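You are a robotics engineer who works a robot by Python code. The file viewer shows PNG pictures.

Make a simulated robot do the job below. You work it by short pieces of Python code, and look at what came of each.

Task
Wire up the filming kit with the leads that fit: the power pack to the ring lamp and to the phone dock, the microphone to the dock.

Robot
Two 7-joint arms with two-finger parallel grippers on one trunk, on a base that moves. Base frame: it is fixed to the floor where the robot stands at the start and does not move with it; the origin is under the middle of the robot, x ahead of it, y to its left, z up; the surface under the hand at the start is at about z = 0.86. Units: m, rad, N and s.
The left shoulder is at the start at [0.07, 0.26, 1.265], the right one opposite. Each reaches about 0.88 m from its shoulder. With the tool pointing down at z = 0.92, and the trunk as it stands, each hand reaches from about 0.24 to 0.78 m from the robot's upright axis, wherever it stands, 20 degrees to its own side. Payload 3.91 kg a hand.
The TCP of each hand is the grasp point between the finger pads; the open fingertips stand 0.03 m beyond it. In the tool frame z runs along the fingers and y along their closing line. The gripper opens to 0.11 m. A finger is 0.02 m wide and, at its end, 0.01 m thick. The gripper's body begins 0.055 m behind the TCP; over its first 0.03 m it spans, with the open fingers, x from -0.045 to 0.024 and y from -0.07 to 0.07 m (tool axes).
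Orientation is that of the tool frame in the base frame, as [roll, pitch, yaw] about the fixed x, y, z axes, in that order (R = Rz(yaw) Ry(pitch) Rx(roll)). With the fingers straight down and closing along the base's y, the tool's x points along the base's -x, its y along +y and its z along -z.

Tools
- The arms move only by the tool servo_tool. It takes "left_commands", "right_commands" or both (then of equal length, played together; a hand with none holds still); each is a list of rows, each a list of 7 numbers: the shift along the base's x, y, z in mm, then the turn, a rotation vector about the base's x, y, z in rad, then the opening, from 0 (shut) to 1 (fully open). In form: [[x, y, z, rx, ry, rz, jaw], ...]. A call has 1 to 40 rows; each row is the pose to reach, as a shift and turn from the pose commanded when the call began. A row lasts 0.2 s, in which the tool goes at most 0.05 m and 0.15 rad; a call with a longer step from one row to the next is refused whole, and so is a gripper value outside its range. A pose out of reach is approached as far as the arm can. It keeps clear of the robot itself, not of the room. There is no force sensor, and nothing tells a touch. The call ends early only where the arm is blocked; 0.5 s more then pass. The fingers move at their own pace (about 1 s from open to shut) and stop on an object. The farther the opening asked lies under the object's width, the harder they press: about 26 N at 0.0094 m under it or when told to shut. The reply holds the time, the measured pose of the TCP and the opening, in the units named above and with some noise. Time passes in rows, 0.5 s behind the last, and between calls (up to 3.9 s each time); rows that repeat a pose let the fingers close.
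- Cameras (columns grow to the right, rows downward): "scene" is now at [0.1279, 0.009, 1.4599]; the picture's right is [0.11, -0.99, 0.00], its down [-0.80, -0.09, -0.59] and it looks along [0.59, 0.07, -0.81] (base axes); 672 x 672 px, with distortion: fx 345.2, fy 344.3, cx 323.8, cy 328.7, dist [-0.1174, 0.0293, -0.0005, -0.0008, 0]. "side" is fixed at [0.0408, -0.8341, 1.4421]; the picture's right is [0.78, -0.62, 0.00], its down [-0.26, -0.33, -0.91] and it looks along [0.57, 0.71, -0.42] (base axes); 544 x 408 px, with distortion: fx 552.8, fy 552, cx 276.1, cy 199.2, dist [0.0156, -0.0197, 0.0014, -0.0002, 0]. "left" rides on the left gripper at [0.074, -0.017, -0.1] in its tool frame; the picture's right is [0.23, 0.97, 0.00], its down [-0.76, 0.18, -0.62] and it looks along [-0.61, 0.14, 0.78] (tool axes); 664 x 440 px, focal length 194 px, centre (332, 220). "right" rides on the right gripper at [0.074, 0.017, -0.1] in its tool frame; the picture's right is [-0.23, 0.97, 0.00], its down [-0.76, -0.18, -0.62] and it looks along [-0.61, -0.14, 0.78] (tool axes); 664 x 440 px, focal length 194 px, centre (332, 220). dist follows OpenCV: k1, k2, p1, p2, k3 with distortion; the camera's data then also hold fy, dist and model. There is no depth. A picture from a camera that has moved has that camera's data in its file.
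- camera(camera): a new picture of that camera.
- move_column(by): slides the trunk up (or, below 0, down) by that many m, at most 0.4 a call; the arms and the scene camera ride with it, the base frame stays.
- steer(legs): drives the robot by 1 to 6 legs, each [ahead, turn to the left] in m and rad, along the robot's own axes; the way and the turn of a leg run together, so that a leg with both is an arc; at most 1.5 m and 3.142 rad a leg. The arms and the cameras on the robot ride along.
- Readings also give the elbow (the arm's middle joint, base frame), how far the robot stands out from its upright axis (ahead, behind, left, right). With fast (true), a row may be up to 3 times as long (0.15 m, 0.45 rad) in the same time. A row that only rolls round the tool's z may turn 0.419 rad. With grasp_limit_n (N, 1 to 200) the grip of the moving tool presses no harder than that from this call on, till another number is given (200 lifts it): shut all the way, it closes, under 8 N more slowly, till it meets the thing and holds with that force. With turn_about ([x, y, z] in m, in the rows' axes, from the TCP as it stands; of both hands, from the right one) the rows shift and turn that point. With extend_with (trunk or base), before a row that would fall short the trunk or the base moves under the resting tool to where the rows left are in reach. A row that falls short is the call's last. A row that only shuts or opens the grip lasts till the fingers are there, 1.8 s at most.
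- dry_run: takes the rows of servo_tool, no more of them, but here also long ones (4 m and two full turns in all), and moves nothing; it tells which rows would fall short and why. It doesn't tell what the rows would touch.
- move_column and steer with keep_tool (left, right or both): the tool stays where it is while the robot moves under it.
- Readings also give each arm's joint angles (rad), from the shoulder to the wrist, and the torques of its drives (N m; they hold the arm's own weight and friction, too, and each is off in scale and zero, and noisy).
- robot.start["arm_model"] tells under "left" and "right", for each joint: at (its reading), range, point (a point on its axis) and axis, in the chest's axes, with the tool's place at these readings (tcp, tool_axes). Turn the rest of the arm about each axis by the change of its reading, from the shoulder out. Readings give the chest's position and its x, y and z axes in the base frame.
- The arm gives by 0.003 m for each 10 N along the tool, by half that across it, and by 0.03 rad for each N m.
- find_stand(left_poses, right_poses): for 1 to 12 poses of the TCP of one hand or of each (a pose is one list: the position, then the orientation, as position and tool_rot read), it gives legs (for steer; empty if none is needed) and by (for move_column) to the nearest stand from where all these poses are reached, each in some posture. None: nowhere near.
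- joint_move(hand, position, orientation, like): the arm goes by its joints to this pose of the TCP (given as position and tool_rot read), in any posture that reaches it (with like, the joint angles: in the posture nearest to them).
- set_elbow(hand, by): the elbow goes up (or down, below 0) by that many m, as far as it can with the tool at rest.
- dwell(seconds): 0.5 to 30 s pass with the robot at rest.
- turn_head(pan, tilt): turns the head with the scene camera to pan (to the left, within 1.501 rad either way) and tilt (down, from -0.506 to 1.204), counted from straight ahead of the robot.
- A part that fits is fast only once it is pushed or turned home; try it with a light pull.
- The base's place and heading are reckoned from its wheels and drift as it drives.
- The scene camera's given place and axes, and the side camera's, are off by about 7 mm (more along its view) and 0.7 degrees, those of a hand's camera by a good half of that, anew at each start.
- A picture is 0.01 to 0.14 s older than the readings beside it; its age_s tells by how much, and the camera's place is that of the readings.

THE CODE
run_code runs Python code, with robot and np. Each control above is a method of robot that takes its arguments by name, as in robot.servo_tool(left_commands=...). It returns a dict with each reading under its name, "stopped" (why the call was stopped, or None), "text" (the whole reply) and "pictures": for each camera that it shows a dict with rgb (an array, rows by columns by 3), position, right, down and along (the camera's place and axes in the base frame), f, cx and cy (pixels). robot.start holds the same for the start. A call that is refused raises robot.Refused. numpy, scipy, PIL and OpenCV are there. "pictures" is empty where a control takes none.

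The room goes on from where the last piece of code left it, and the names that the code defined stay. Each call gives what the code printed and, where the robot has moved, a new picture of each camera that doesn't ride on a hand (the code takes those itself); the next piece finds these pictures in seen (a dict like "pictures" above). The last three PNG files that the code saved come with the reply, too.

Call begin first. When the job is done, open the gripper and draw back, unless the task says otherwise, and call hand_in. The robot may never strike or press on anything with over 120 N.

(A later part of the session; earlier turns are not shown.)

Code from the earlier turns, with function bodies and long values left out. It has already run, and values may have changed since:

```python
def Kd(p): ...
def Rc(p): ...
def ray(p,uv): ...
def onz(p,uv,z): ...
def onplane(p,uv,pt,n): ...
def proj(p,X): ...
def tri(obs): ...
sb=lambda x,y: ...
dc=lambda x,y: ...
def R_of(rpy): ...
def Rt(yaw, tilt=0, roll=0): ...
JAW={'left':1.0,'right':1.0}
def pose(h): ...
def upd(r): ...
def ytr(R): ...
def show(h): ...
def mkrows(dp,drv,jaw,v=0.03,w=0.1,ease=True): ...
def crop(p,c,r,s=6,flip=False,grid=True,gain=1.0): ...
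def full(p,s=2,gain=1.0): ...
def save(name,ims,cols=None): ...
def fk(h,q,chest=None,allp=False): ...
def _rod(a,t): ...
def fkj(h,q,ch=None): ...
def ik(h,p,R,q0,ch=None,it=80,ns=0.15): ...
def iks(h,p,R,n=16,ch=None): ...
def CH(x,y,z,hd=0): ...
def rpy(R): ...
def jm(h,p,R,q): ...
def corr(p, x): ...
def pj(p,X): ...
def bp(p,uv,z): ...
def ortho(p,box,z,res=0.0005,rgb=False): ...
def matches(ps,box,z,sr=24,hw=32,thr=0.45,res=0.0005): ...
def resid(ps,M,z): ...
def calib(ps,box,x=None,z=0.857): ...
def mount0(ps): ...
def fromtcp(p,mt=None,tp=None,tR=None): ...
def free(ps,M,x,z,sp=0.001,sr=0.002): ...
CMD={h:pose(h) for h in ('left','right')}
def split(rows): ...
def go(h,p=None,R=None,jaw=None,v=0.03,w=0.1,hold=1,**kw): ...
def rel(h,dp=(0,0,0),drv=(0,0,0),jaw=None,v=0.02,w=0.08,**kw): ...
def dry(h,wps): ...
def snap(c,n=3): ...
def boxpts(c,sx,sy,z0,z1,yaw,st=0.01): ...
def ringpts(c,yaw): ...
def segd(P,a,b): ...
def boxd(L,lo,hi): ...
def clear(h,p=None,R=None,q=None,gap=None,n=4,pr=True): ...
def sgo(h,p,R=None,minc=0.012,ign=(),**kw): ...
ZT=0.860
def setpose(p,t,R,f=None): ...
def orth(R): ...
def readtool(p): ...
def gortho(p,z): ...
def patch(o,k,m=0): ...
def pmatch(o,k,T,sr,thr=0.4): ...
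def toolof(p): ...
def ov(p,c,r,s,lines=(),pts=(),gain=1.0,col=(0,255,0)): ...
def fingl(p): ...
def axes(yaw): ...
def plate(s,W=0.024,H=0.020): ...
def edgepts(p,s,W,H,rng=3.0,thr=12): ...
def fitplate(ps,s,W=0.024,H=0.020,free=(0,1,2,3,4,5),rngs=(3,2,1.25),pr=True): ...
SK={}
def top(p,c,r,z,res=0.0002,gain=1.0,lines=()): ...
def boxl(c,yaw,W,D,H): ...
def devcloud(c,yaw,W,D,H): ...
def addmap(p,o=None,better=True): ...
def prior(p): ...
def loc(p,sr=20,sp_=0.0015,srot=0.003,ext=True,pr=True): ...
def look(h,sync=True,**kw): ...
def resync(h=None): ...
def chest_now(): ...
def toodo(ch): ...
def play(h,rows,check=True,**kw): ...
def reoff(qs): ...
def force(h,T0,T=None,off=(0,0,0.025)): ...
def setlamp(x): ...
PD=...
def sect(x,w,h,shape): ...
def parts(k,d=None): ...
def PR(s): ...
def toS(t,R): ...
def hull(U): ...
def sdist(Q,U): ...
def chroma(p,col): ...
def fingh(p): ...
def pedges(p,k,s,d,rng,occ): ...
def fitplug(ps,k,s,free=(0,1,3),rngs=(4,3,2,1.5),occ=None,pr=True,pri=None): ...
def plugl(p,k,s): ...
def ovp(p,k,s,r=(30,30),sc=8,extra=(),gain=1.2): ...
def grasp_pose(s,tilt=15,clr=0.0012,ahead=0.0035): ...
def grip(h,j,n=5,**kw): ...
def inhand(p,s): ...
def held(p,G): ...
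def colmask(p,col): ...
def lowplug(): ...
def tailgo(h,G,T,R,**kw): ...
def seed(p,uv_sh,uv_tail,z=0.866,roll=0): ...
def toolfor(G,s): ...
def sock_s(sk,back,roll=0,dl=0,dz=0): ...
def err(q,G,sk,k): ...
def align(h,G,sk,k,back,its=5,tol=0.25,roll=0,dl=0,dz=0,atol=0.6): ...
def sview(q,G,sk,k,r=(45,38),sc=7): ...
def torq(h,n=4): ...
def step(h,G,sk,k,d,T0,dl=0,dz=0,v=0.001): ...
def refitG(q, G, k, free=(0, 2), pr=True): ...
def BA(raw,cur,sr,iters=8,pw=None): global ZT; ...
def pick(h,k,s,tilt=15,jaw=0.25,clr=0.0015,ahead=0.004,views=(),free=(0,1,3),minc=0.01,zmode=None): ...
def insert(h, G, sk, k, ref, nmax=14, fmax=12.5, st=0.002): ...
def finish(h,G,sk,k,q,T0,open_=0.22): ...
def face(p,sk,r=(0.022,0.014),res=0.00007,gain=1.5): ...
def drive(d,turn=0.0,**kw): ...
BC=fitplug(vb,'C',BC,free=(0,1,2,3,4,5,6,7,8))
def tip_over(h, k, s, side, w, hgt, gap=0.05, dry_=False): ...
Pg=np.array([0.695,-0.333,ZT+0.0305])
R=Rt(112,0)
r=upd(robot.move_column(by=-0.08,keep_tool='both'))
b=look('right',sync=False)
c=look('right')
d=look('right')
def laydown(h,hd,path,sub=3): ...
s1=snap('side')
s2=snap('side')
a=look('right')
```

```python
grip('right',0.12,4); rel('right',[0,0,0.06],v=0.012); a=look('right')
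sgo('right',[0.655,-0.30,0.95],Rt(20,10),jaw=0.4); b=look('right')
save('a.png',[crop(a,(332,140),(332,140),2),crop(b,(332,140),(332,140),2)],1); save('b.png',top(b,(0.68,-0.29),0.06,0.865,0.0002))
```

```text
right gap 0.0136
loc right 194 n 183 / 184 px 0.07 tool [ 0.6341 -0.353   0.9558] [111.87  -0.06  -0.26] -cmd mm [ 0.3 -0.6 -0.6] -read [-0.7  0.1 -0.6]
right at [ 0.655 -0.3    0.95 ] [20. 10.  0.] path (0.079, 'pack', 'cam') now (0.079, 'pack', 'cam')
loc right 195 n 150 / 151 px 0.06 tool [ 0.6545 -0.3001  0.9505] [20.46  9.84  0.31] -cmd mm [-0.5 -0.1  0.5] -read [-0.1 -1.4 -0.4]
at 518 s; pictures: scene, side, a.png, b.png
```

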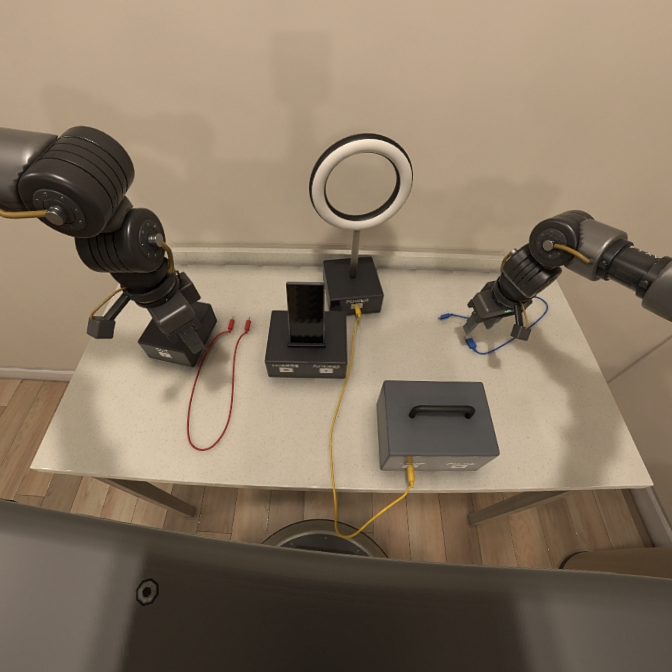

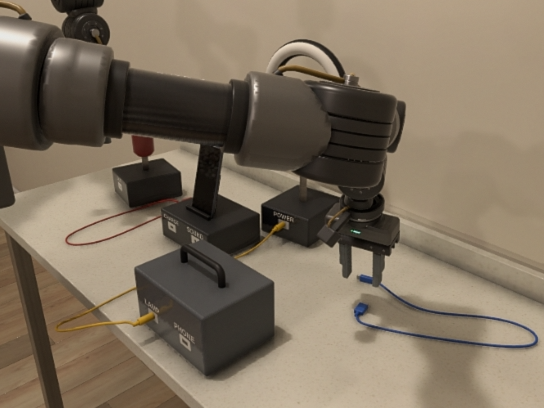

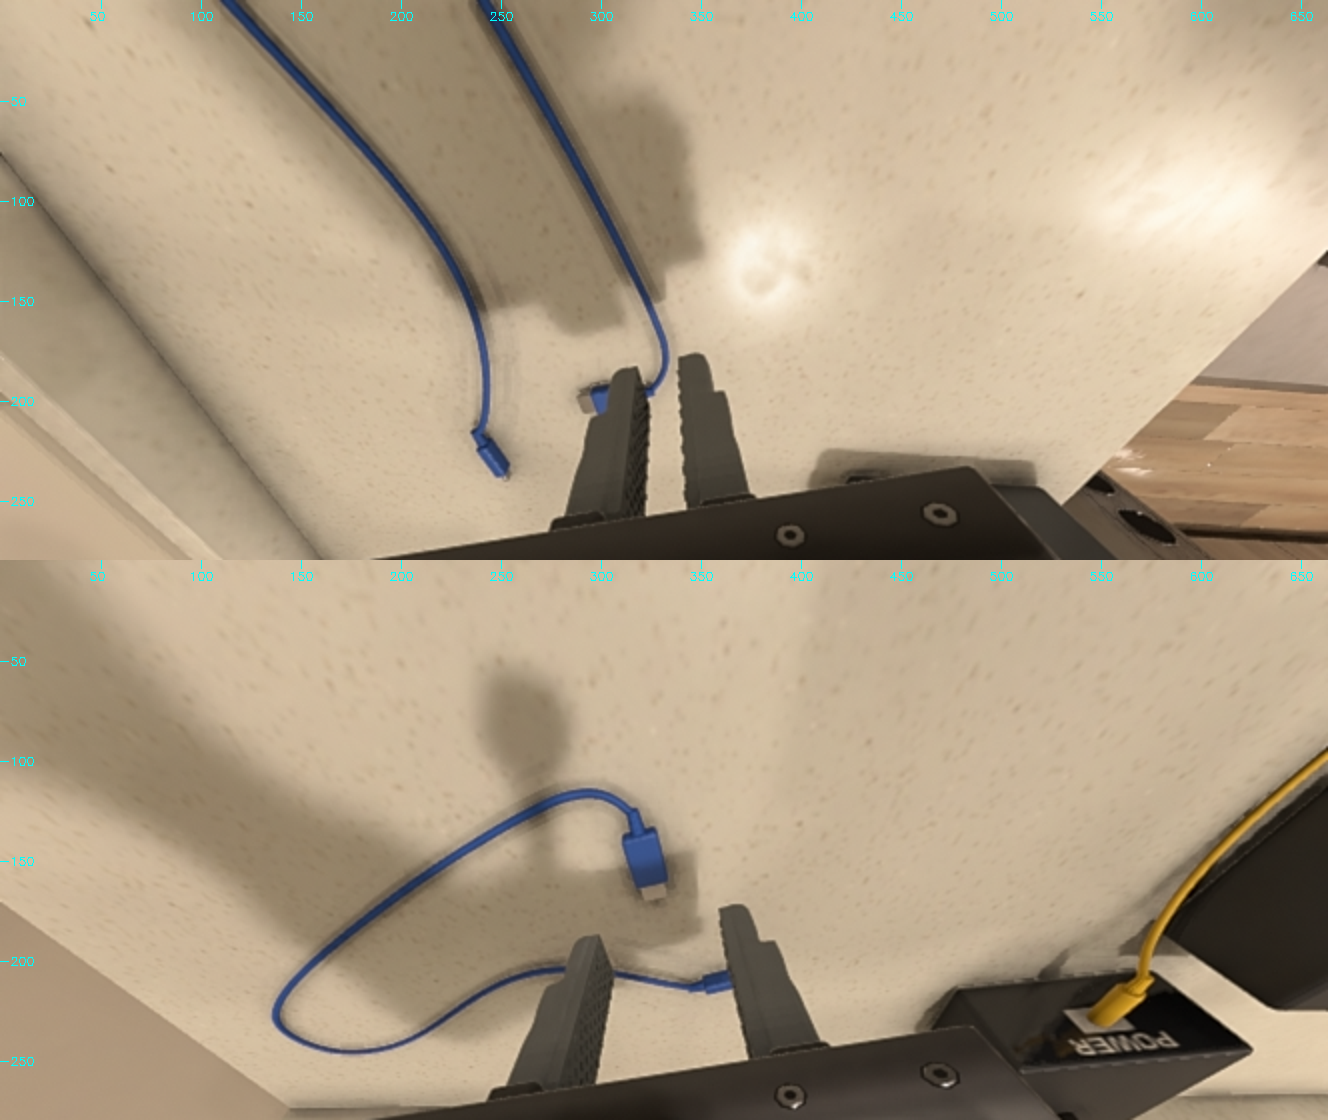

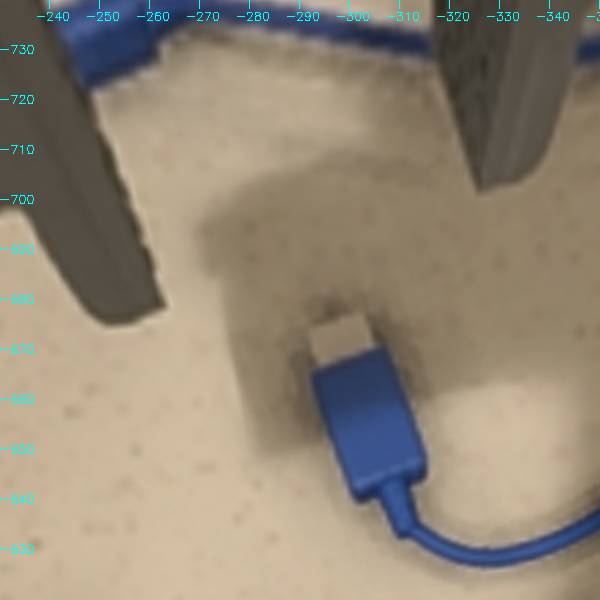

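```python
sgo('right',[0.705,-0.275,0.93],Rt(20,10)); c=look('right')
sgo('right',[0.655,-0.255,0.915],Rt(95,25),jaw=0.7); d=look('right')
PD['A']['r0']=0.0058;PD['A']['r1']=0.0045;PD['C']['r0']=0.0058;PD['C']['r1']=0.0045
A1=fitplug([b,c,d],'A',[0.665,-0.3003,0.8645,21,0,0],free=(0,1,2,3,4,5,6,7,8))
save('a.png',[ovp(z,'A',A1,(35,30),7) for z in(b,c,d)]+[crop(z,pj(z,PR(A1)@[-0.012,0,0]+A1[:3])[0][0],(35,30),7,gain=1.3) for z in(b,c,d)],3)
```

```text
right at [ 0.705 -0.275  0.93 ] [20. 10.  0.] path (0.082, 'pack', 'cam') now (0.096, 'pack', 'cam')
loc right 196 n 132 / 133 px 0.10 tool [ 0.7049 -0.2749  0.93  ] [19.92 10.01 -0.11] -cmd mm [-0.1  0.1 -0. ] -read [-0.7 -0.7 -0.1]
right at [ 0.655 -0.255  0.915] [95. 25.  0.] path (0.089, 'pack', 'body') now (0.089, 'pack', 'body')
loc right 197 n 83 / 86 px 0.09 tool [ 0.6555 -0.2556  0.916 ] [94.68 24.93 -0.08] -cmd mm [ 0.5 -0.6  1. ] -read [-0.1 -0.2 -0.8]
A [ 0.6663 -0.3003  0.864  19.4913 -0.5237 -5.6317] [24.2 15.8 10.9 10. ] [(107, 0.28), (191, 0.11), (211, 0.25)]
at 523 s; pictures: scene, side, a.png
```

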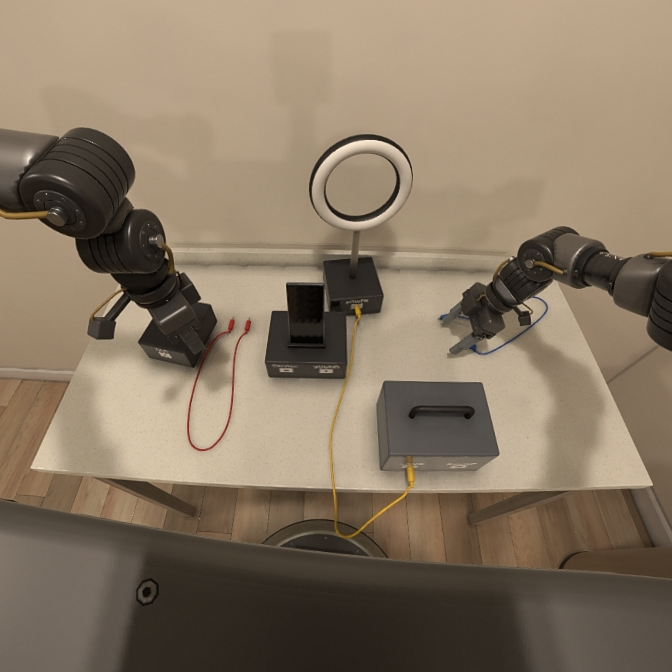

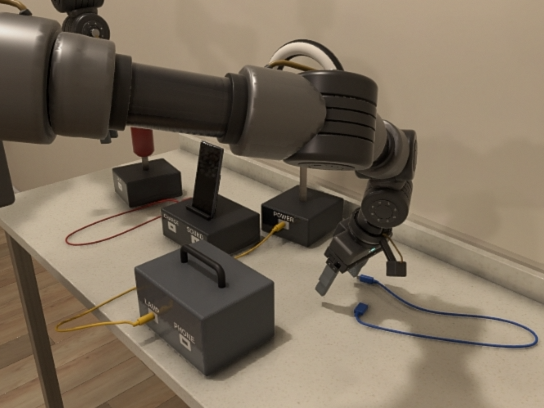

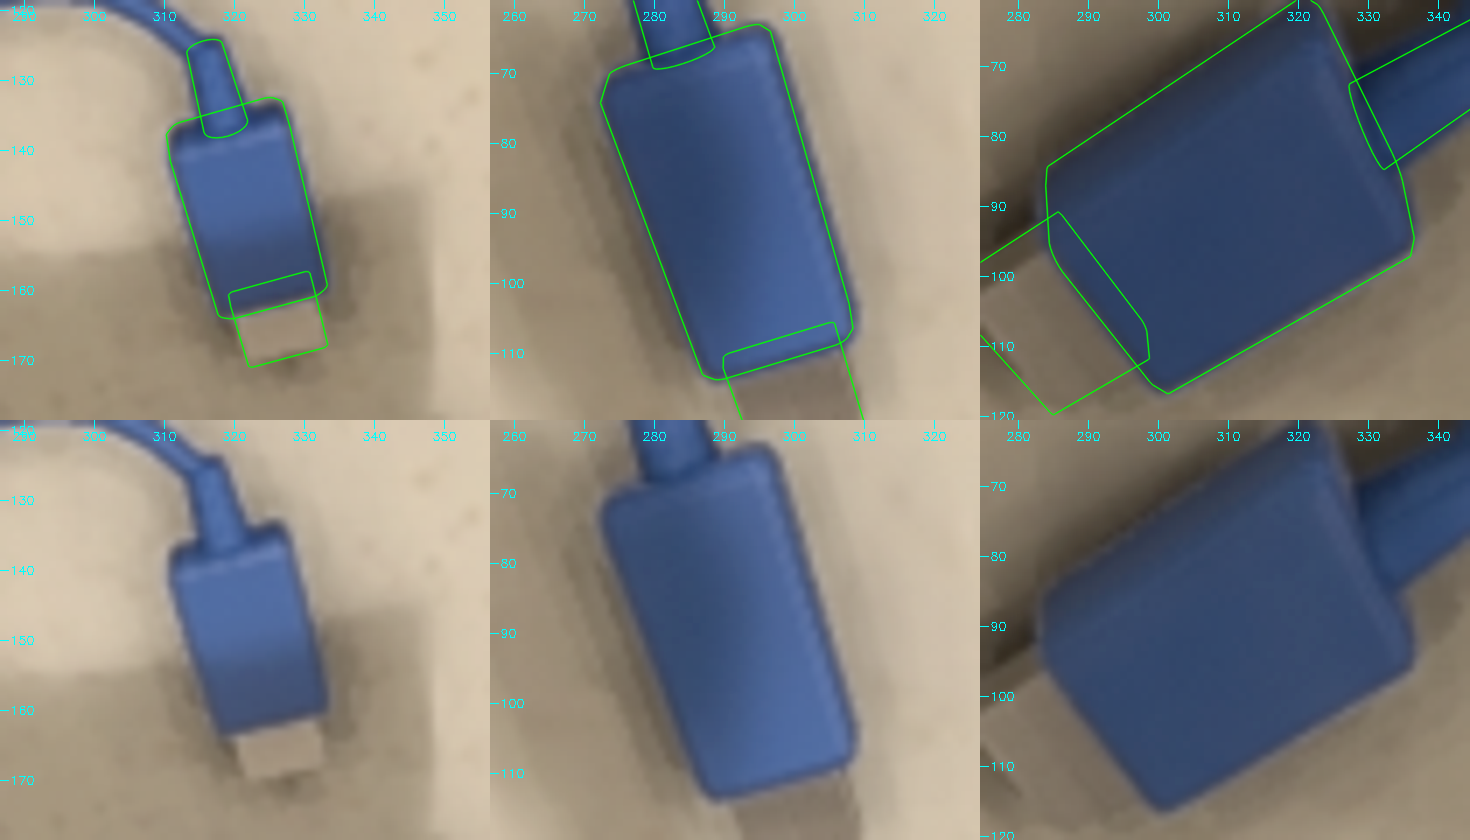

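```python
s0=np.r_[A1[:2],0.8645,A1[3],0,0]
x1=fitplug([b,c,d],'A',s0,free=(0,1,2,3,6,7,8))
x2=fitplug([b,c,d],'A',s0,free=(0,1,2,3,6,7))
PD['A']['d']=[x2[6],x2[7],0.009,0.010];PD['A']['pin']=(0.009,0.012,0.0045)
A1=x2[:6].copy()
sgo('right',[0.655,-0.28,0.95],Rt(40,15),jaw=0.3)
GR,s2,ims=pick('right','A',A1,13,jaw=0.3,clr=0.001,ahead=0.0035,views=[b,c]); show('right')
save('a.png',ims)
```

```text
A [ 0.6662 -0.3004  0.864  19.5307  0.      0.    ] [24.1 15.3 12.2 10. ] [(105, 0.3), (189, 0.18), (209, 0.29)]
A [ 0.6667 -0.3003  0.8642 19.228   0.      0.    ] [24.6 16.   9.  10. ] [(110, 0.48), (192, 0.27), (211, 0.57)]
right at [ 0.655 -0.28   0.95 ] [40. 15.  0.] path (0.079, 'pack', 'body') now (0.086, 'pack', 'cam')
right at [ 0.6478 -0.3069  0.932 ] [19.23 13.    0.  ] path (0.062, 'pack', 'cam') now (0.062, 'pack', 'cam')
loc right 198 n 146 / 147 px 0.06 tool [ 0.6477 -0.3071  0.9318] [19.31 13.35  0.16] -cmd mm [-0.1 -0.2 -0.2] -read [-0.1 -0.1 -0. ]
A [ 0.6667 -0.3002  0.8642 19.5162  0.      0.    ] [24.6 16.   9.  10. ] [(108, 0.42), (110, 0.46), (193, 0.29)]
right at [ 0.6478 -0.3069  0.9   ] [19.52 13.    0.  ] path (0.049, 'pack', 'cam') now (0.049, 'pack', 'cam')
loc right 199 n 125 / 126 px 0.07 tool [ 0.6473 -0.3069  0.8986] [19.33 12.66 -0.25] -cmd mm [-0.5 -0.1 -1.4] -read [-0.5  0.2 -0.1]
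A [ 0.6664 -0.2998  0.8642 20.5189  0.      0.    ] [24.6 16.   9.  10. ] [(109, 0.43), (116, 0.35)]
loc right 200 n 110 / 115 px 0.09 tool [ 0.648  -0.3068  0.8924] [20.83 13.24  0.08] -cmd mm [0.3 0.  0.3] -read [-0.4 -0.   0.4]
right gap 0.0161
loc right 201 n 121 / 122 px 0.07 tool [ 0.6482 -0.3071  0.8932] [20.8  13.23  0.04] -cmd mm [ 0.6 -0.3  1.2] -read [ 0.5 -0.3 -0.8]
A [ 0.6664 -0.2997  0.8642 20.5429  0.      0.    ] [24.6 16.   9.  10. ] [(42, 0.34)]
G [-12.4   0.5  32.8] plug-tool yaw -0.3
right [ 0.6474 -0.3045  0.8937] ytr [20.87 13.24  0.14] gap 0.0161 q [1.239, 0.63, -1.674, 1.286, -0.979, -0.229, 1.799] elb [0.4171, -0.4574, 1.2408]
at 533 s; pictures: scene, side, a.png
```

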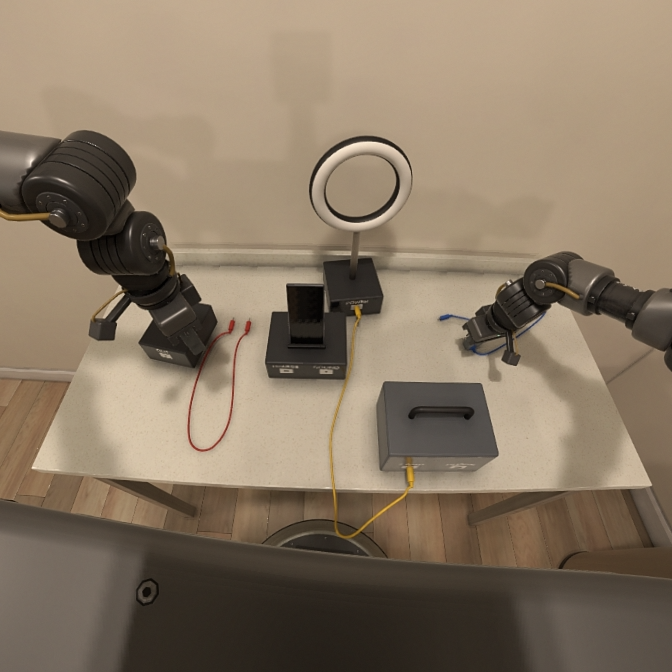

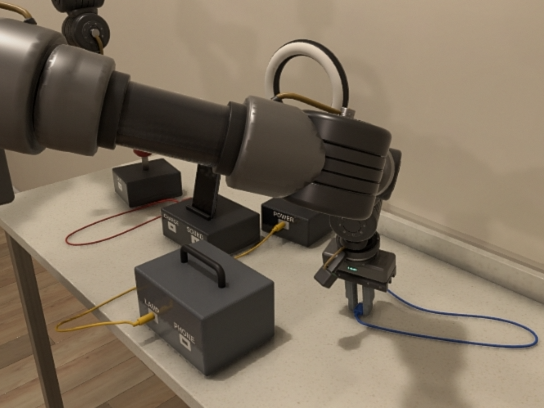

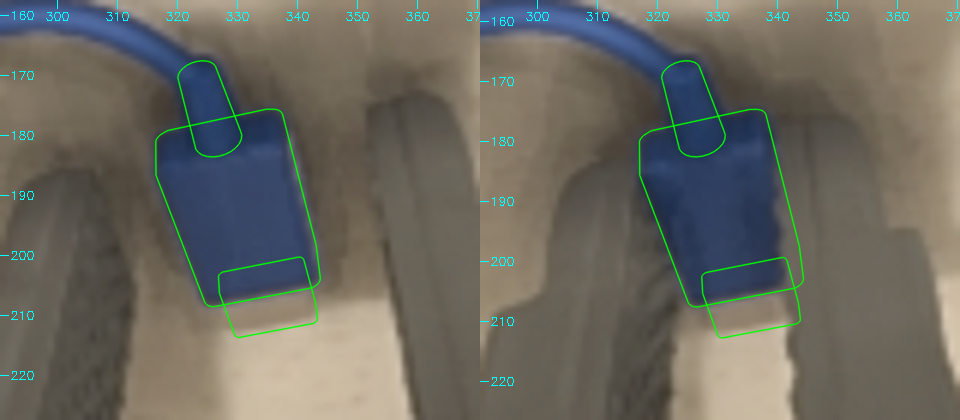

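```python
GR=(np.array([GR[0][0],0.0007,GR[0][2]]),GR[1])
sgo('right',CMD['right'][0]+[0,0,0.05],v=0.01); a=look('right'); refitG(a,GR,'A',(0,1))
sgo('right',[0.56,-0.39,0.95],Rt(15,13),v=0.012)
r=upd(robot.move_column(by=0.06,keep_tool='both')); resync()
drive(-0.16)
sk=SK['PHONE']
sgo('right',[0.29,-0.35,0.95],Rt(10,13),v=0.012); look('right')
sgo('right',[0.285,-0.24,0.94],Rt(5,13),v=0.012); q0=look('right'); show('right'); refitG(q0,GR,'A',(0,1))
save('a.png',[sview(q0,GR,sk,'A')])
```

```text
right at [ 0.6477 -0.3068  0.942 ] [20.52 13.    0.  ] path (0.056, 'pack', 'cam') now (0.069, 'pack', 'cam')
loc right 202 n 159 / 160 px 0.07 tool [ 0.6473 -0.3065  0.9427] [20.82 13.21  0.03] -cmd mm [-0.4  0.3  0.7] -read [-1.1 -1.2  0. ]
  in-hand shift [ 0.9  -0.24  0.  ] [0. 0. 0.] 32 0.21
right at [ 0.56 -0.39  0.95] [15. 13.  0.] path (0.058, 'pack', 'body') now (0.07, 'pack', 'body')
[-0.1196, 0.0042, 0.006] [-0.1127, -0.0004, 1.4052]
loc left 203 n 94 / 94 px 0.05 tool [0.3023 0.2497 1.0996] [-45.18   5.06  -0.5 ] -cmd mm [-3.6  0.2  0.7] -read [-2.2 -1.1  0.3]
loc right 204 n 82 / 83 px 0.04 tool [ 0.4    -0.3897  0.9504] [15.17 13.05 -0.09] -cmd mm [-4.9 -2.1  1.3] -read [-3.1 -1.8  0.5]
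offs [-0.0015 -0.0008  0.    ] -0.22686362306405422
clear left [(0.215, 'mic', 'body'), (0.243, 'micbase', 'fing'), (0.252, 'dock', 'fing'), (0.275, 'phone', 'body')]
clear right [(0.056, 'pack', 'body'), (0.078, 'handle', 'body'), (0.332, 'dock', 'body'), (0.392, 'lamp', 'body')]
right at [ 0.29 -0.35  0.95] [10. 13.  0.] path (0.042, 'pack', 'body') now (0.058, 'pack', 'body')
loc right 205 n 18 / 18 px 0.03 tool [ 0.2912 -0.35    0.9497] [10.14 12.82  0.07] -cmd mm [ 1.2 -0.  -0.3] -read [ 0.  -1.  -0.3]
right at [ 0.285 -0.24   0.94 ] [ 5. 13.  0.] path (0.044, 'pack', 'body') now (0.044, 'pack', 'body')
loc right 206 n 20 / 20 px 0.04 tool [ 0.285  -0.2404  0.9399] [ 5.12 12.92  0.09] -cmd mm [-0.  -0.4 -0.1] -read [-0.2  0.2  0.2]
right [ 0.2873 -0.2394  0.9395] ytr [ 5.27 12.95  0.09] gap 0.0161 q [1.11, 0.696, -1.749, 2.056, -1.197, -0.742, 2.74] elb [0.2303, -0.4793, 1.2592]
  in-hand shift [ 0.71 -0.04  0.  ] [0. 0. 0.] 38 0.42
at 548 s; pictures: scene, side, a.png
```

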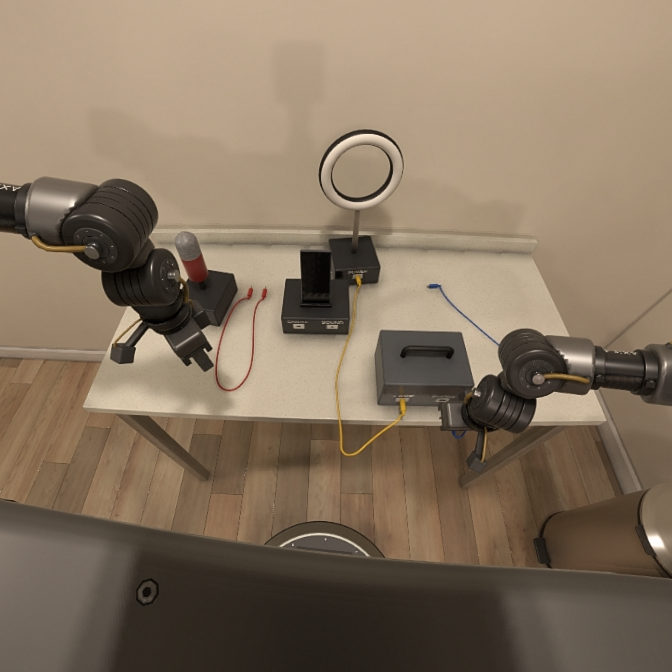

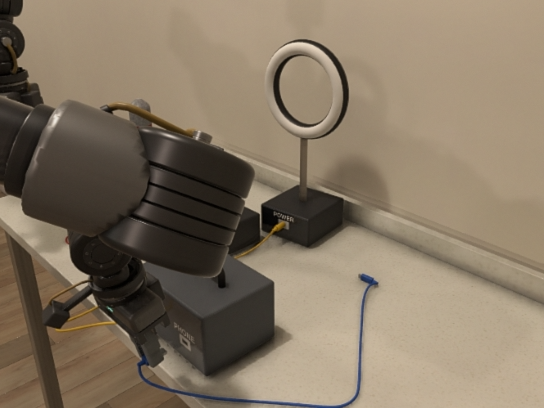

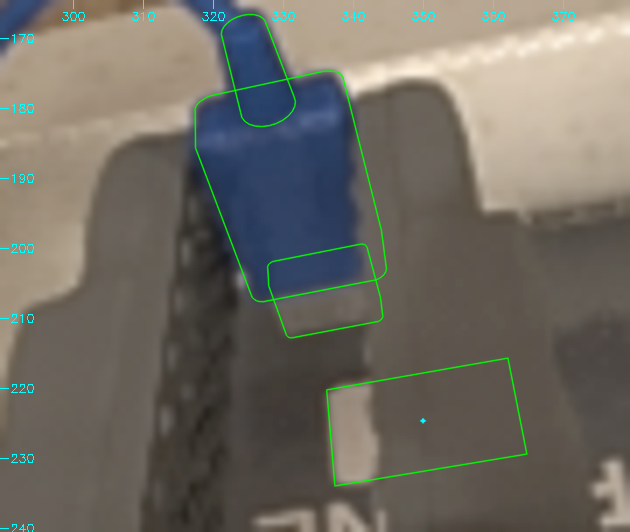

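```python
print(dry('right',[toolfor(GR,sock_s(sk,0.02)),toolfor(GR,sock_s(sk,0.01)),toolfor(GR,sock_s(sk,-0.012))]))
sgo('right',*toolfor(GR,sock_s(sk,0.022)),v=0.008)
q=align('right',GR,sk,'A',0.0125,its=7,tol=0.3); im0=sview(q,GR,sk,'A')
T0=torq('right')
for i in range(5):
    q,e,F=step('right',GR,sk,'A',0.002,T0)
    if F[0]>6: break
refitG(q,GR,'A',(0,1))
save('a.png',[im0,sview(q,GR,sk,'A')])
```

```text
every row is in reach
right at [ 0.31   -0.2313  0.9286] [ 4.38 13.23  0.04] path (0.02, 'pack', 'body') now (0.02, 'pack', 'body')
 n 24 tip [-13.23  -0.04  -0.2 ] sh [-22.23   0.    -0.2 ] ang [-0.25 -0.03  0.12]
 n 25 tip [-3.51  0.86 -0.03] sh [-12.51   0.83  -0.05] ang [ 0.21  0.09 -0.25]
 n 25 tip [-2.99 -0.57 -0.26] sh [-11.99  -0.54  -0.27] ang [-0.23  0.05  0.15]
 n 25 tip [-3.8  -0.46  0.55] sh [-12.8   -0.43   0.55] ang [-0.2   0.03  0.11]
 n 25 tip [-3.57 -0.09  0.35] sh [-12.57  -0.14   0.35] ang [ 0.3   0.01 -0.43]
 n 26 tip [-3.24 -0.34 -0.09] sh [-12.24  -0.3   -0.09] ang [-0.24  0.01  0.3 ]
 n 25 tip [-4.14  1.11 -0.24] sh [-13.14   1.06  -0.24] ang [ 0.3  -0.01 -0.24]
 tip [-1.39  0.17 -0.76] sh -10.39 cmd tip [-2.14  1.11 -0.24] ang [ 0.3  0.  -0.2] F [ 0.9 -0.1 -2.1] n 27
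 tip [-0.17  1.13  0.23] sh -9.17 cmd tip [-0.14  1.11 -0.24] ang [ 0.3 -0.  -0.2] F [ 2.   0.1 -1.6] n 26
 tip [1.05 0.81 0.16] sh -7.95 cmd tip [ 1.86  1.11 -0.24] ang [ 0.3 -0.1 -0.3] F [ 4.1  1.2 -3.8] n 27
 tip [1.68 0.57 0.24] sh -7.32 cmd tip [ 3.86  1.11 -0.24] ang [ 0.3 -0.3 -0.2] F [ 5.8  0.6 -1. ] n 27
 tip [2.98 0.35 0.24] sh -6.02 cmd tip [ 5.86  1.11 -0.24] ang [ 0.4 -0.4 -0.2] F [ 8.   0.2 -1.9] n 27
  in-hand shift [ 0.08 -0.07  0.  ] [0. 0. 0.] 42 0.19
at 565 s; pictures: scene, side, a.png
```

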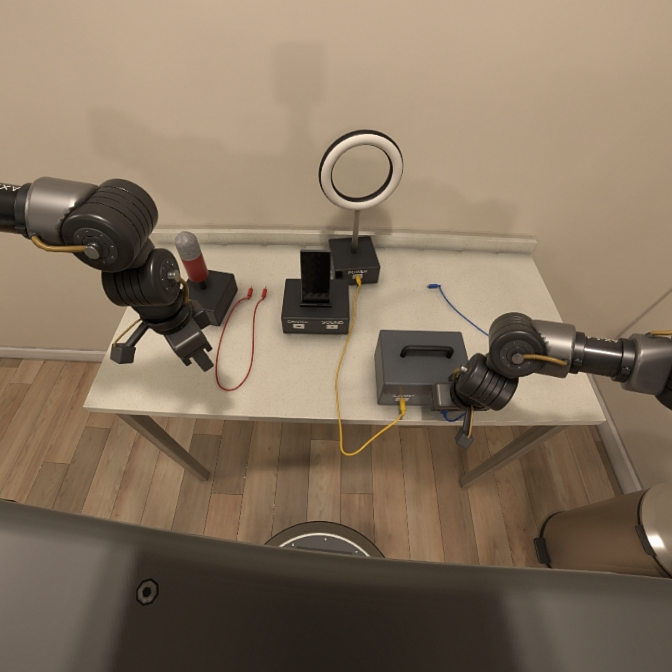

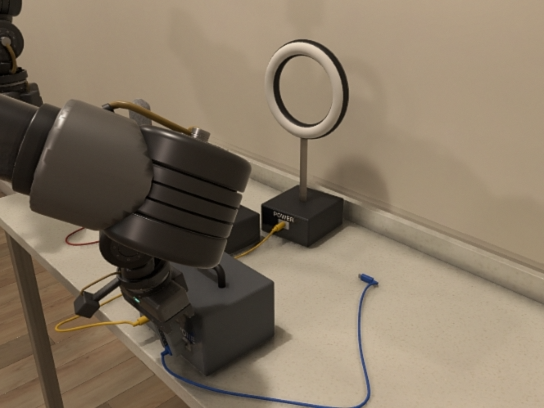

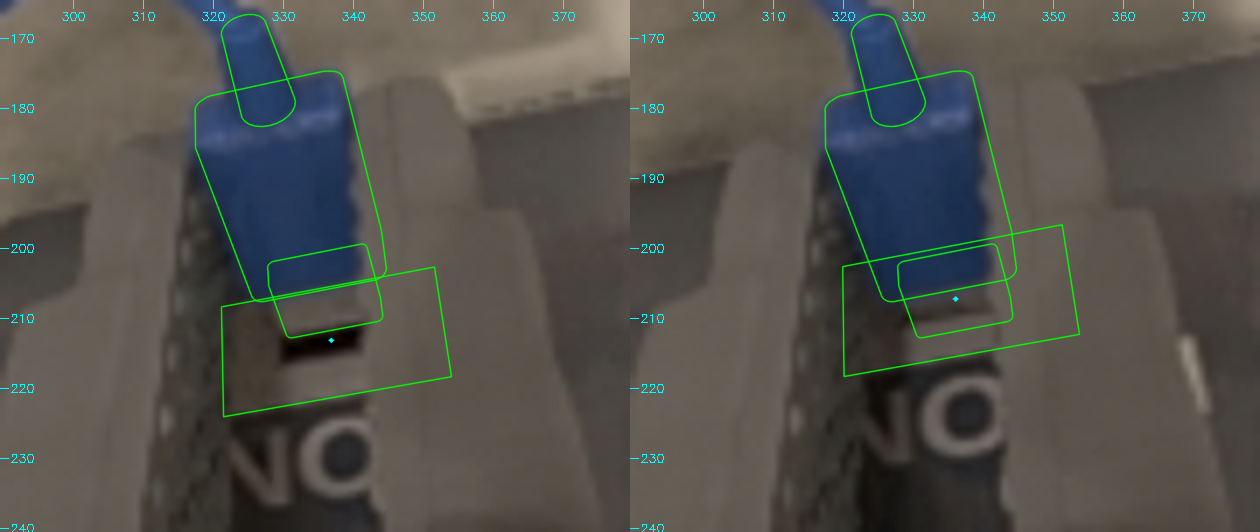

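```python
q,e,F=step('right',GR,sk,'A',0.001,T0,dl=-0.0008,dz=0.0004)
x0=fitplate([q],SK['LAMP'],0.028,0.018,free=(0,1),pr=False)
for i in range(8):
    q,e,F=step('right',GR,sk,'A',0.002,T0)
    x=fitplate([q],x0,0.028,0.018,free=(0,1),pr=False);mv=(x[0]-x0[0])*1000
    if abs(mv)>0.35: print('moved',mv)
    if F[0]>16 or mv>1 or (e[1][0]>-0.5 and F[0]>12): break
refitG(q,GR,'A',(0,1))
save('a.png',[sview(q,GR,sk,'A')])
```

```text
tip [3.2  0.29 0.23] sh -5.80 cmd tip [6.86 0.31 0.16] ang [ 0.4 -0.5 -0.2] F [ 8.   0.4 -1.5] n 28
 tip [3.91 0.32 0.23] sh -5.09 cmd tip [8.86 0.31 0.16] ang [ 0.4 -0.6 -0.2] F [9.3 0.2 0.5] n 27
 tip [7.4  0.37 0.2 ] sh -1.60 cmd tip [10.86  0.31  0.16] ang [ 0.3 -0.5 -0.2] F [ 8.4  0.3 -1.3] n 28
 tip [8.16 0.37 0.19] sh -0.84 cmd tip [12.86  0.31  0.16] ang [ 0.3 -0.6 -0.2] F [10.4  0.3 -2.4] n 28
 tip [8.21 0.4  0.15] sh -0.79 cmd tip [14.86  0.31  0.16] ang [ 0.3 -0.8 -0.2] F [13.6  0.4 -1.5] n 29
 tip [8.23 0.4  0.13] sh -0.77 cmd tip [16.86  0.31  0.16] ang [ 0.4 -1.1 -0.2] F [17.2  0.1 -1.9] n 29
  in-hand shift [-0.43 -0.13  0.  ] [0. 0. 0.] 42 0.35
at 576 s; pictures: scene, side, a.png
```

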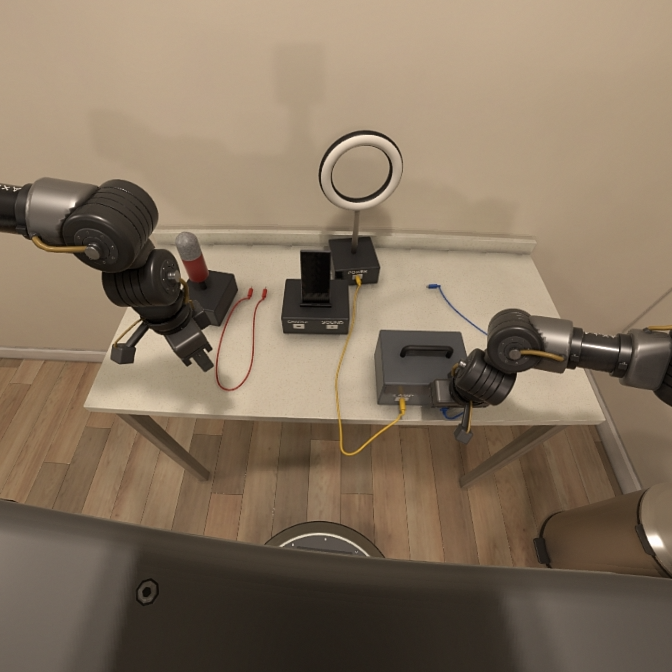

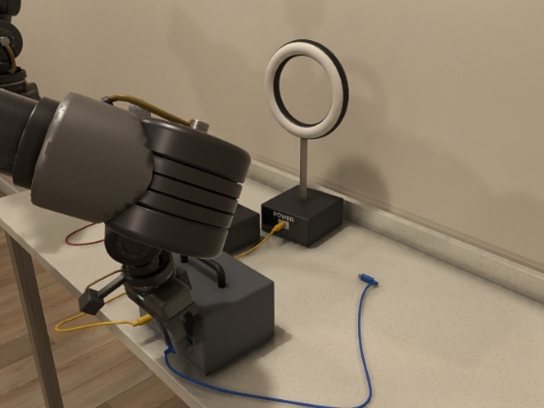

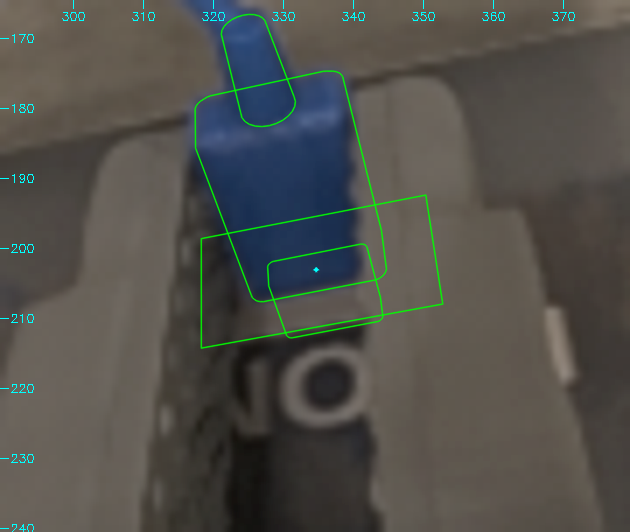

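```python
s,a,b=finish('right',GR,sk,'A',q,T0,open_=0.28)
sgo('right',[0.30,-0.245,0.985],Rt(15,14),minc=0.005)
sgo('right',[0.30,-0.26,0.97],Rt(70,15),jaw=0.0); c=look('right')
s=fitplug([b,c],'A',s,free=(0,1,2,3)); print(np.array(axes(sk[3]))@(s[:3]-sk[:3])*1000)
save('a.png',[crop(z,pj(z,s[:3])[0][0],(45,40),6,gain=1.3) for z in(a,b,c)])
```

```text
tip [8.26 0.35 0.22] sh -0.74 cmd tip [8.23 0.31 0.16] ang [ 0.2 -0.2 -0.2] F [ 3.2  0.5 -1.7] n 28
 tip [8.25 0.39 0.23] sh -0.75 cmd tip [6.23 0.31 0.16] ang [ 0.2  0.1 -0.2] F [-0.9  0.5 -2.1] n 29
pull moved it by -0.01 mm
 tip [8.23 0.39 0.23] sh -0.77 cmd tip [8.23 0.31 0.16] ang [ 0.2  0.1 -0.2] F [ 0.3  0.  -1.3] n 29
right gap 0.0308
loc right 228 n 27 / 27 px 0.04 tool [ 0.3313 -0.2293  0.9286] [ 4.61 13.27 -0.17] -cmd mm [ 0.1  0.1 -0.1] -read [ 1.  -0.9 -0.5]
loc right 229 n 27 / 27 px 0.04 tool [ 0.3314 -0.2289  0.9746] [ 4.58 13.27 -0.13] -cmd mm [0.1 0.4 1. ] -read [ 0.3 -0.7  0.5]
right at [ 0.3   -0.245  0.985] [15. 14.  0.] path (0.015, 'pack', 'fing') now (0.029, 'pack', 'fing')
right at [ 0.3  -0.26  0.97] [70. 15.  0.] path (0.016, 'pack', 'fing') now (0.03, 'pack', 'fing')
loc right 230 n 26 / 26 px 0.06 tool [ 0.3011 -0.2598  0.9688] [69.99 14.83 -0.05] -cmd mm [ 1.1  0.2 -1.2] -read [ 0.7 -0.3 -0.1]
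A [ 0.3485 -0.2271  0.9025  4.5438  0.0707 -0.2115] [24.6 16.   9.  10. ] [(111, 0.38), (28, 0.86)]
[-2.9631  0.6279  2.9893]
at 589 s; pictures: scene, side, a.png
```

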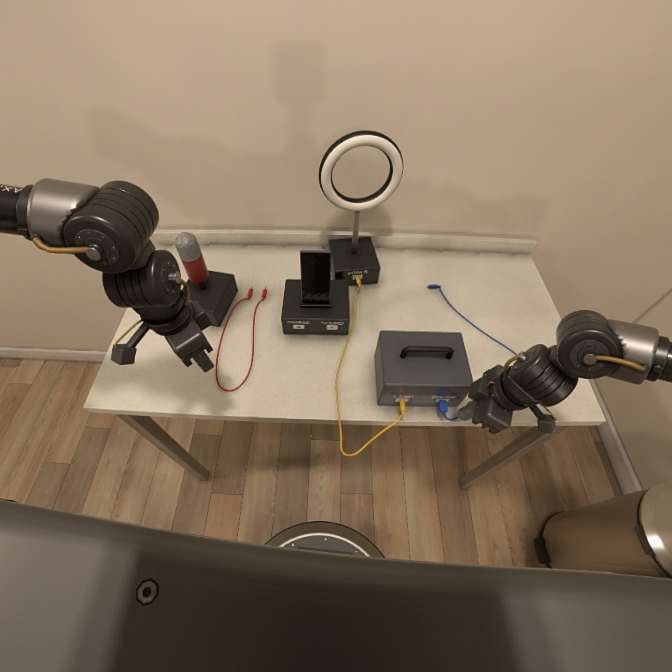

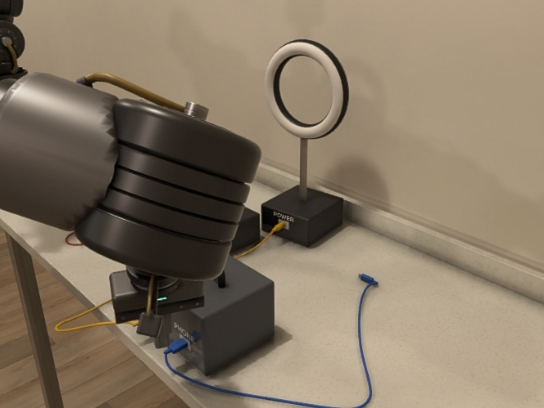

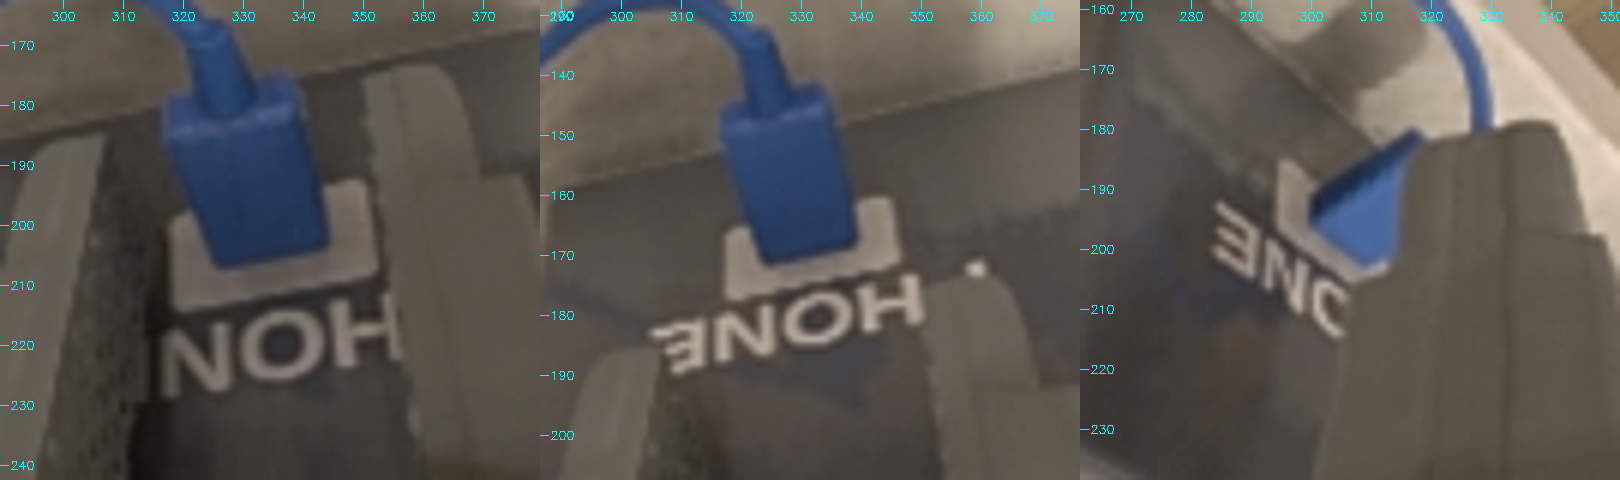

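```python
sgo('right',[0.30,-0.25,1.03],Rt(80,5))
sgo('right',[0.347,-0.185,1.025],Rt(94,0)); d=loc(snap('right',6))
print(np.array(axes(sk[3]))@(d['position']-sk[:3])*1000)
s=fitplug([b,d],'A',np.r_[sk[:3],4.2,0,0],free=(0,1,3)); print(np.array(axes(sk[3]))@(s[:3]-sk[:3])*1000)
save('a.png',[crop(d,pj(d,SK[k][:3]-[0.01,0,0])[0][0],(45,40),7,gain=1.3) for k in('PHONE','LAMP')])
```

```text
right at [ 0.3  -0.25  1.03] [80.  5.  0.] path (0.03, 'pack', 'fing') now (0.045, 'pack', 'fing')
right at [ 0.347 -0.185  1.025] [94. -0.  0.] path (0.025, 'pack', 'fing') now (0.025, 'pack', 'fing')
loc right 231 n 9 / 9 px 0.02 tool [ 0.3466 -0.1853  1.0255] [93.88  0.16  0.21] -cmd mm [-0.4 -0.3  0.5] -read [ 0.6 -0.4 -0.2]
[-20.4798 -31.4735 226.7356]
A [ 0.3497 -0.2274  0.8995  4.5443  0.      0.    ] [24.6 16.   9.  10. ] [(108, 0.22), (100, 0.35)]
[-1.763   0.2317  0.    ]
at 593 s; pictures: scene, side, a.png
```

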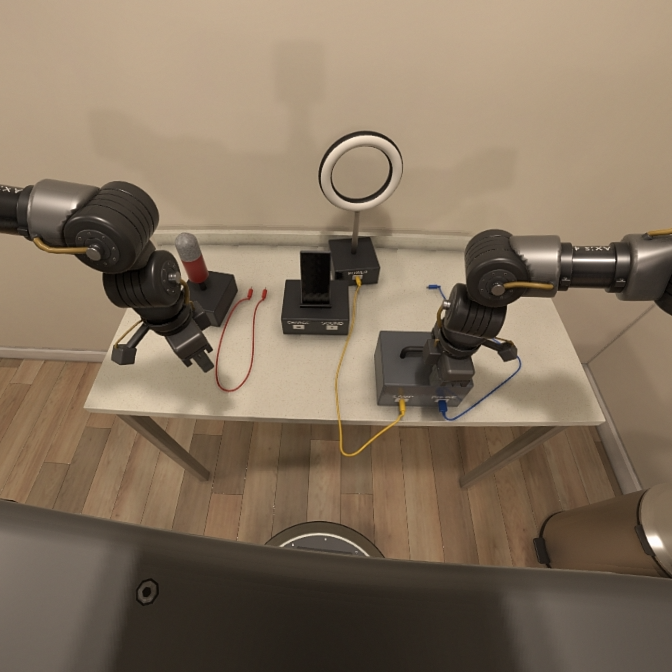

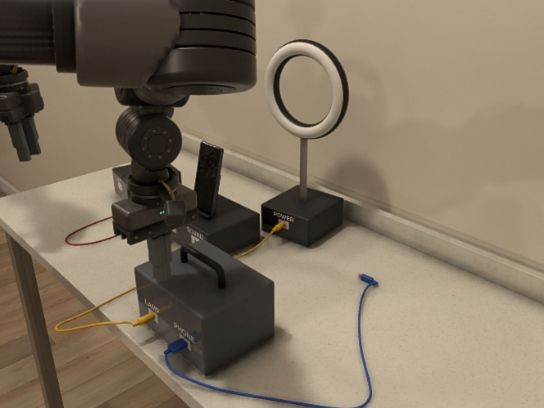

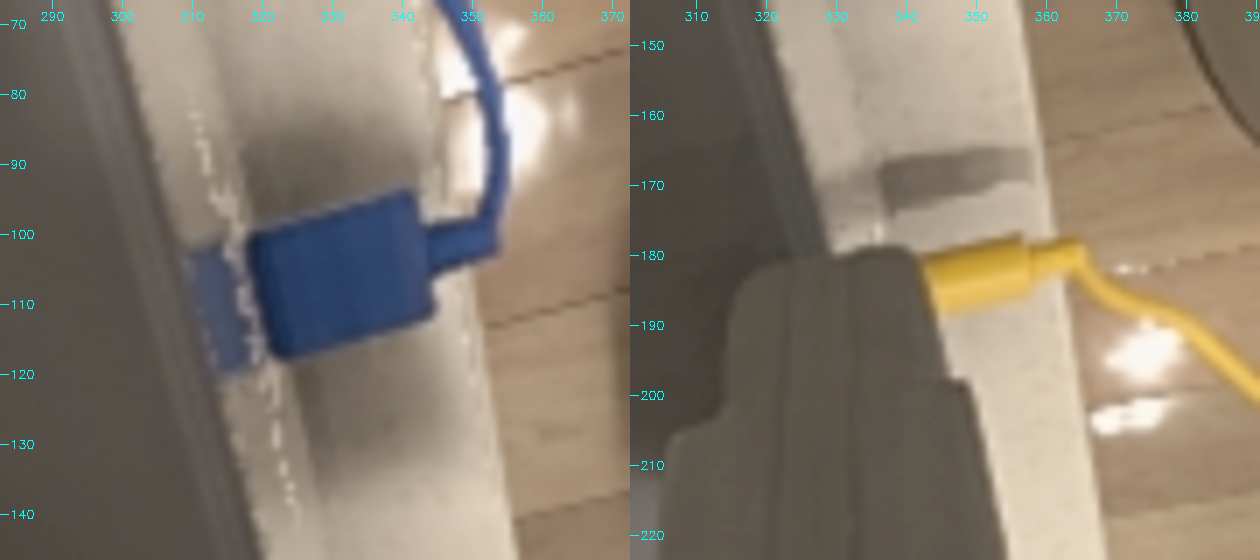

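```python
sgo('right',[0.34,-0.25,1.07],Rt(80,0))
sgo('right',[0.42,-0.36,1.08],Rt(60,0))
drive(0.17)
r=upd(robot.move_column(by=-0.06,keep_tool='both')); resync(); look('left')
sgo('right',[0.70,-0.29,0.97],Rt(50,0),jaw=0.4); a=look('right')
sgo('right',[0.72,-0.26,0.96],Rt(80,5)); b=look('right')
BC=fitplug([a,b],'C',np.r_[BC[:4],0,90],free=(0,1,3))
save('a.png',[top(a,(0.71,-0.29),0.08,0.863,0.00025),top(b,(0.71,-0.29),0.08,0.863,0.00025)])
```

```text
right at [ 0.34 -0.25  1.07] [80. -0.  0.] path (0.04, 'pack', 'fing') now (0.06, 'handle', 'fing')
right at [ 0.42 -0.36  1.08] [60. -0.  0.] path (0.056, 'handle', 'fing') now (0.107, 'pack', 'fing')
[0.0516, -0.0002, 0.006] [0.0493, 0.0014, 1.413]
loc left 232 n 131 / 132 px 0.05 tool [0.4674 0.2492 1.1017] [-45.21   5.25  -0.25] -cmd mm [ 1.9 -1.1 -1.1] -read [ 0.9 -0.7 -0.5]
loc right 233 n 141 / 142 px 0.04 tool [ 0.5853 -0.3607  1.082 ] [59.97  0.22 -0.07] -cmd mm [ 1.2 -1.5 -0.9] -read [ 1.  -1.3 -0.5]
offs [-0.0005 -0.0007  0.    ] -0.34694965784079
clear left [(0.09, 'mic', 'body'), (0.155, 'micbase', 'fing'), (0.163, 'phone', 'body'), (0.167, 'dock', 'fing')]
clear right [(0.139, 'pack', 'fing'), (0.172, 'handle', 'body'), (0.252, 'wall', 'body'), (0.267, 'ring', 'fore')]
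loc left 234 n 128 / 129 px 0.05 tool [0.4709 0.2491 1.1006] [-45.18   5.09  -0.39] -cmd mm [0.1 0.7 1. ] -read [-0.8  0.5  0.7]
right at [ 0.7  -0.29  0.97] [50. -0.  0.] path (0.118, 'pack', 'fing') now (0.134, 'wall', 'body')
loc right 235 n 169 / 169 px 0.08 tool [ 0.6994 -0.2893  0.9696] [50.31  0.14 -0.04] -cmd mm [-0.6  0.7 -0.4] -read [-0.5 -0.  -0.1]
right at [ 0.72 -0.26  0.96] [80.  5.  0.] path (0.115, 'wall', 'body') now (0.115, 'wall', 'body')
loc right 236 n 148 / 149 px 0.07 tool [ 0.7204 -0.2591  0.9598] [79.7   4.78  0.09] -cmd mm [ 0.4  0.9 -0.2] -read [-0.4 -0.  -0.2]
C [ 0.7309 -0.236   0.8659 95.7095  0.     90.    ] [24.2 11.   8.5 10. ] [(64, 0.73), (77, 0.69)]
at 604 s; pictures: scene, side, a.png
```

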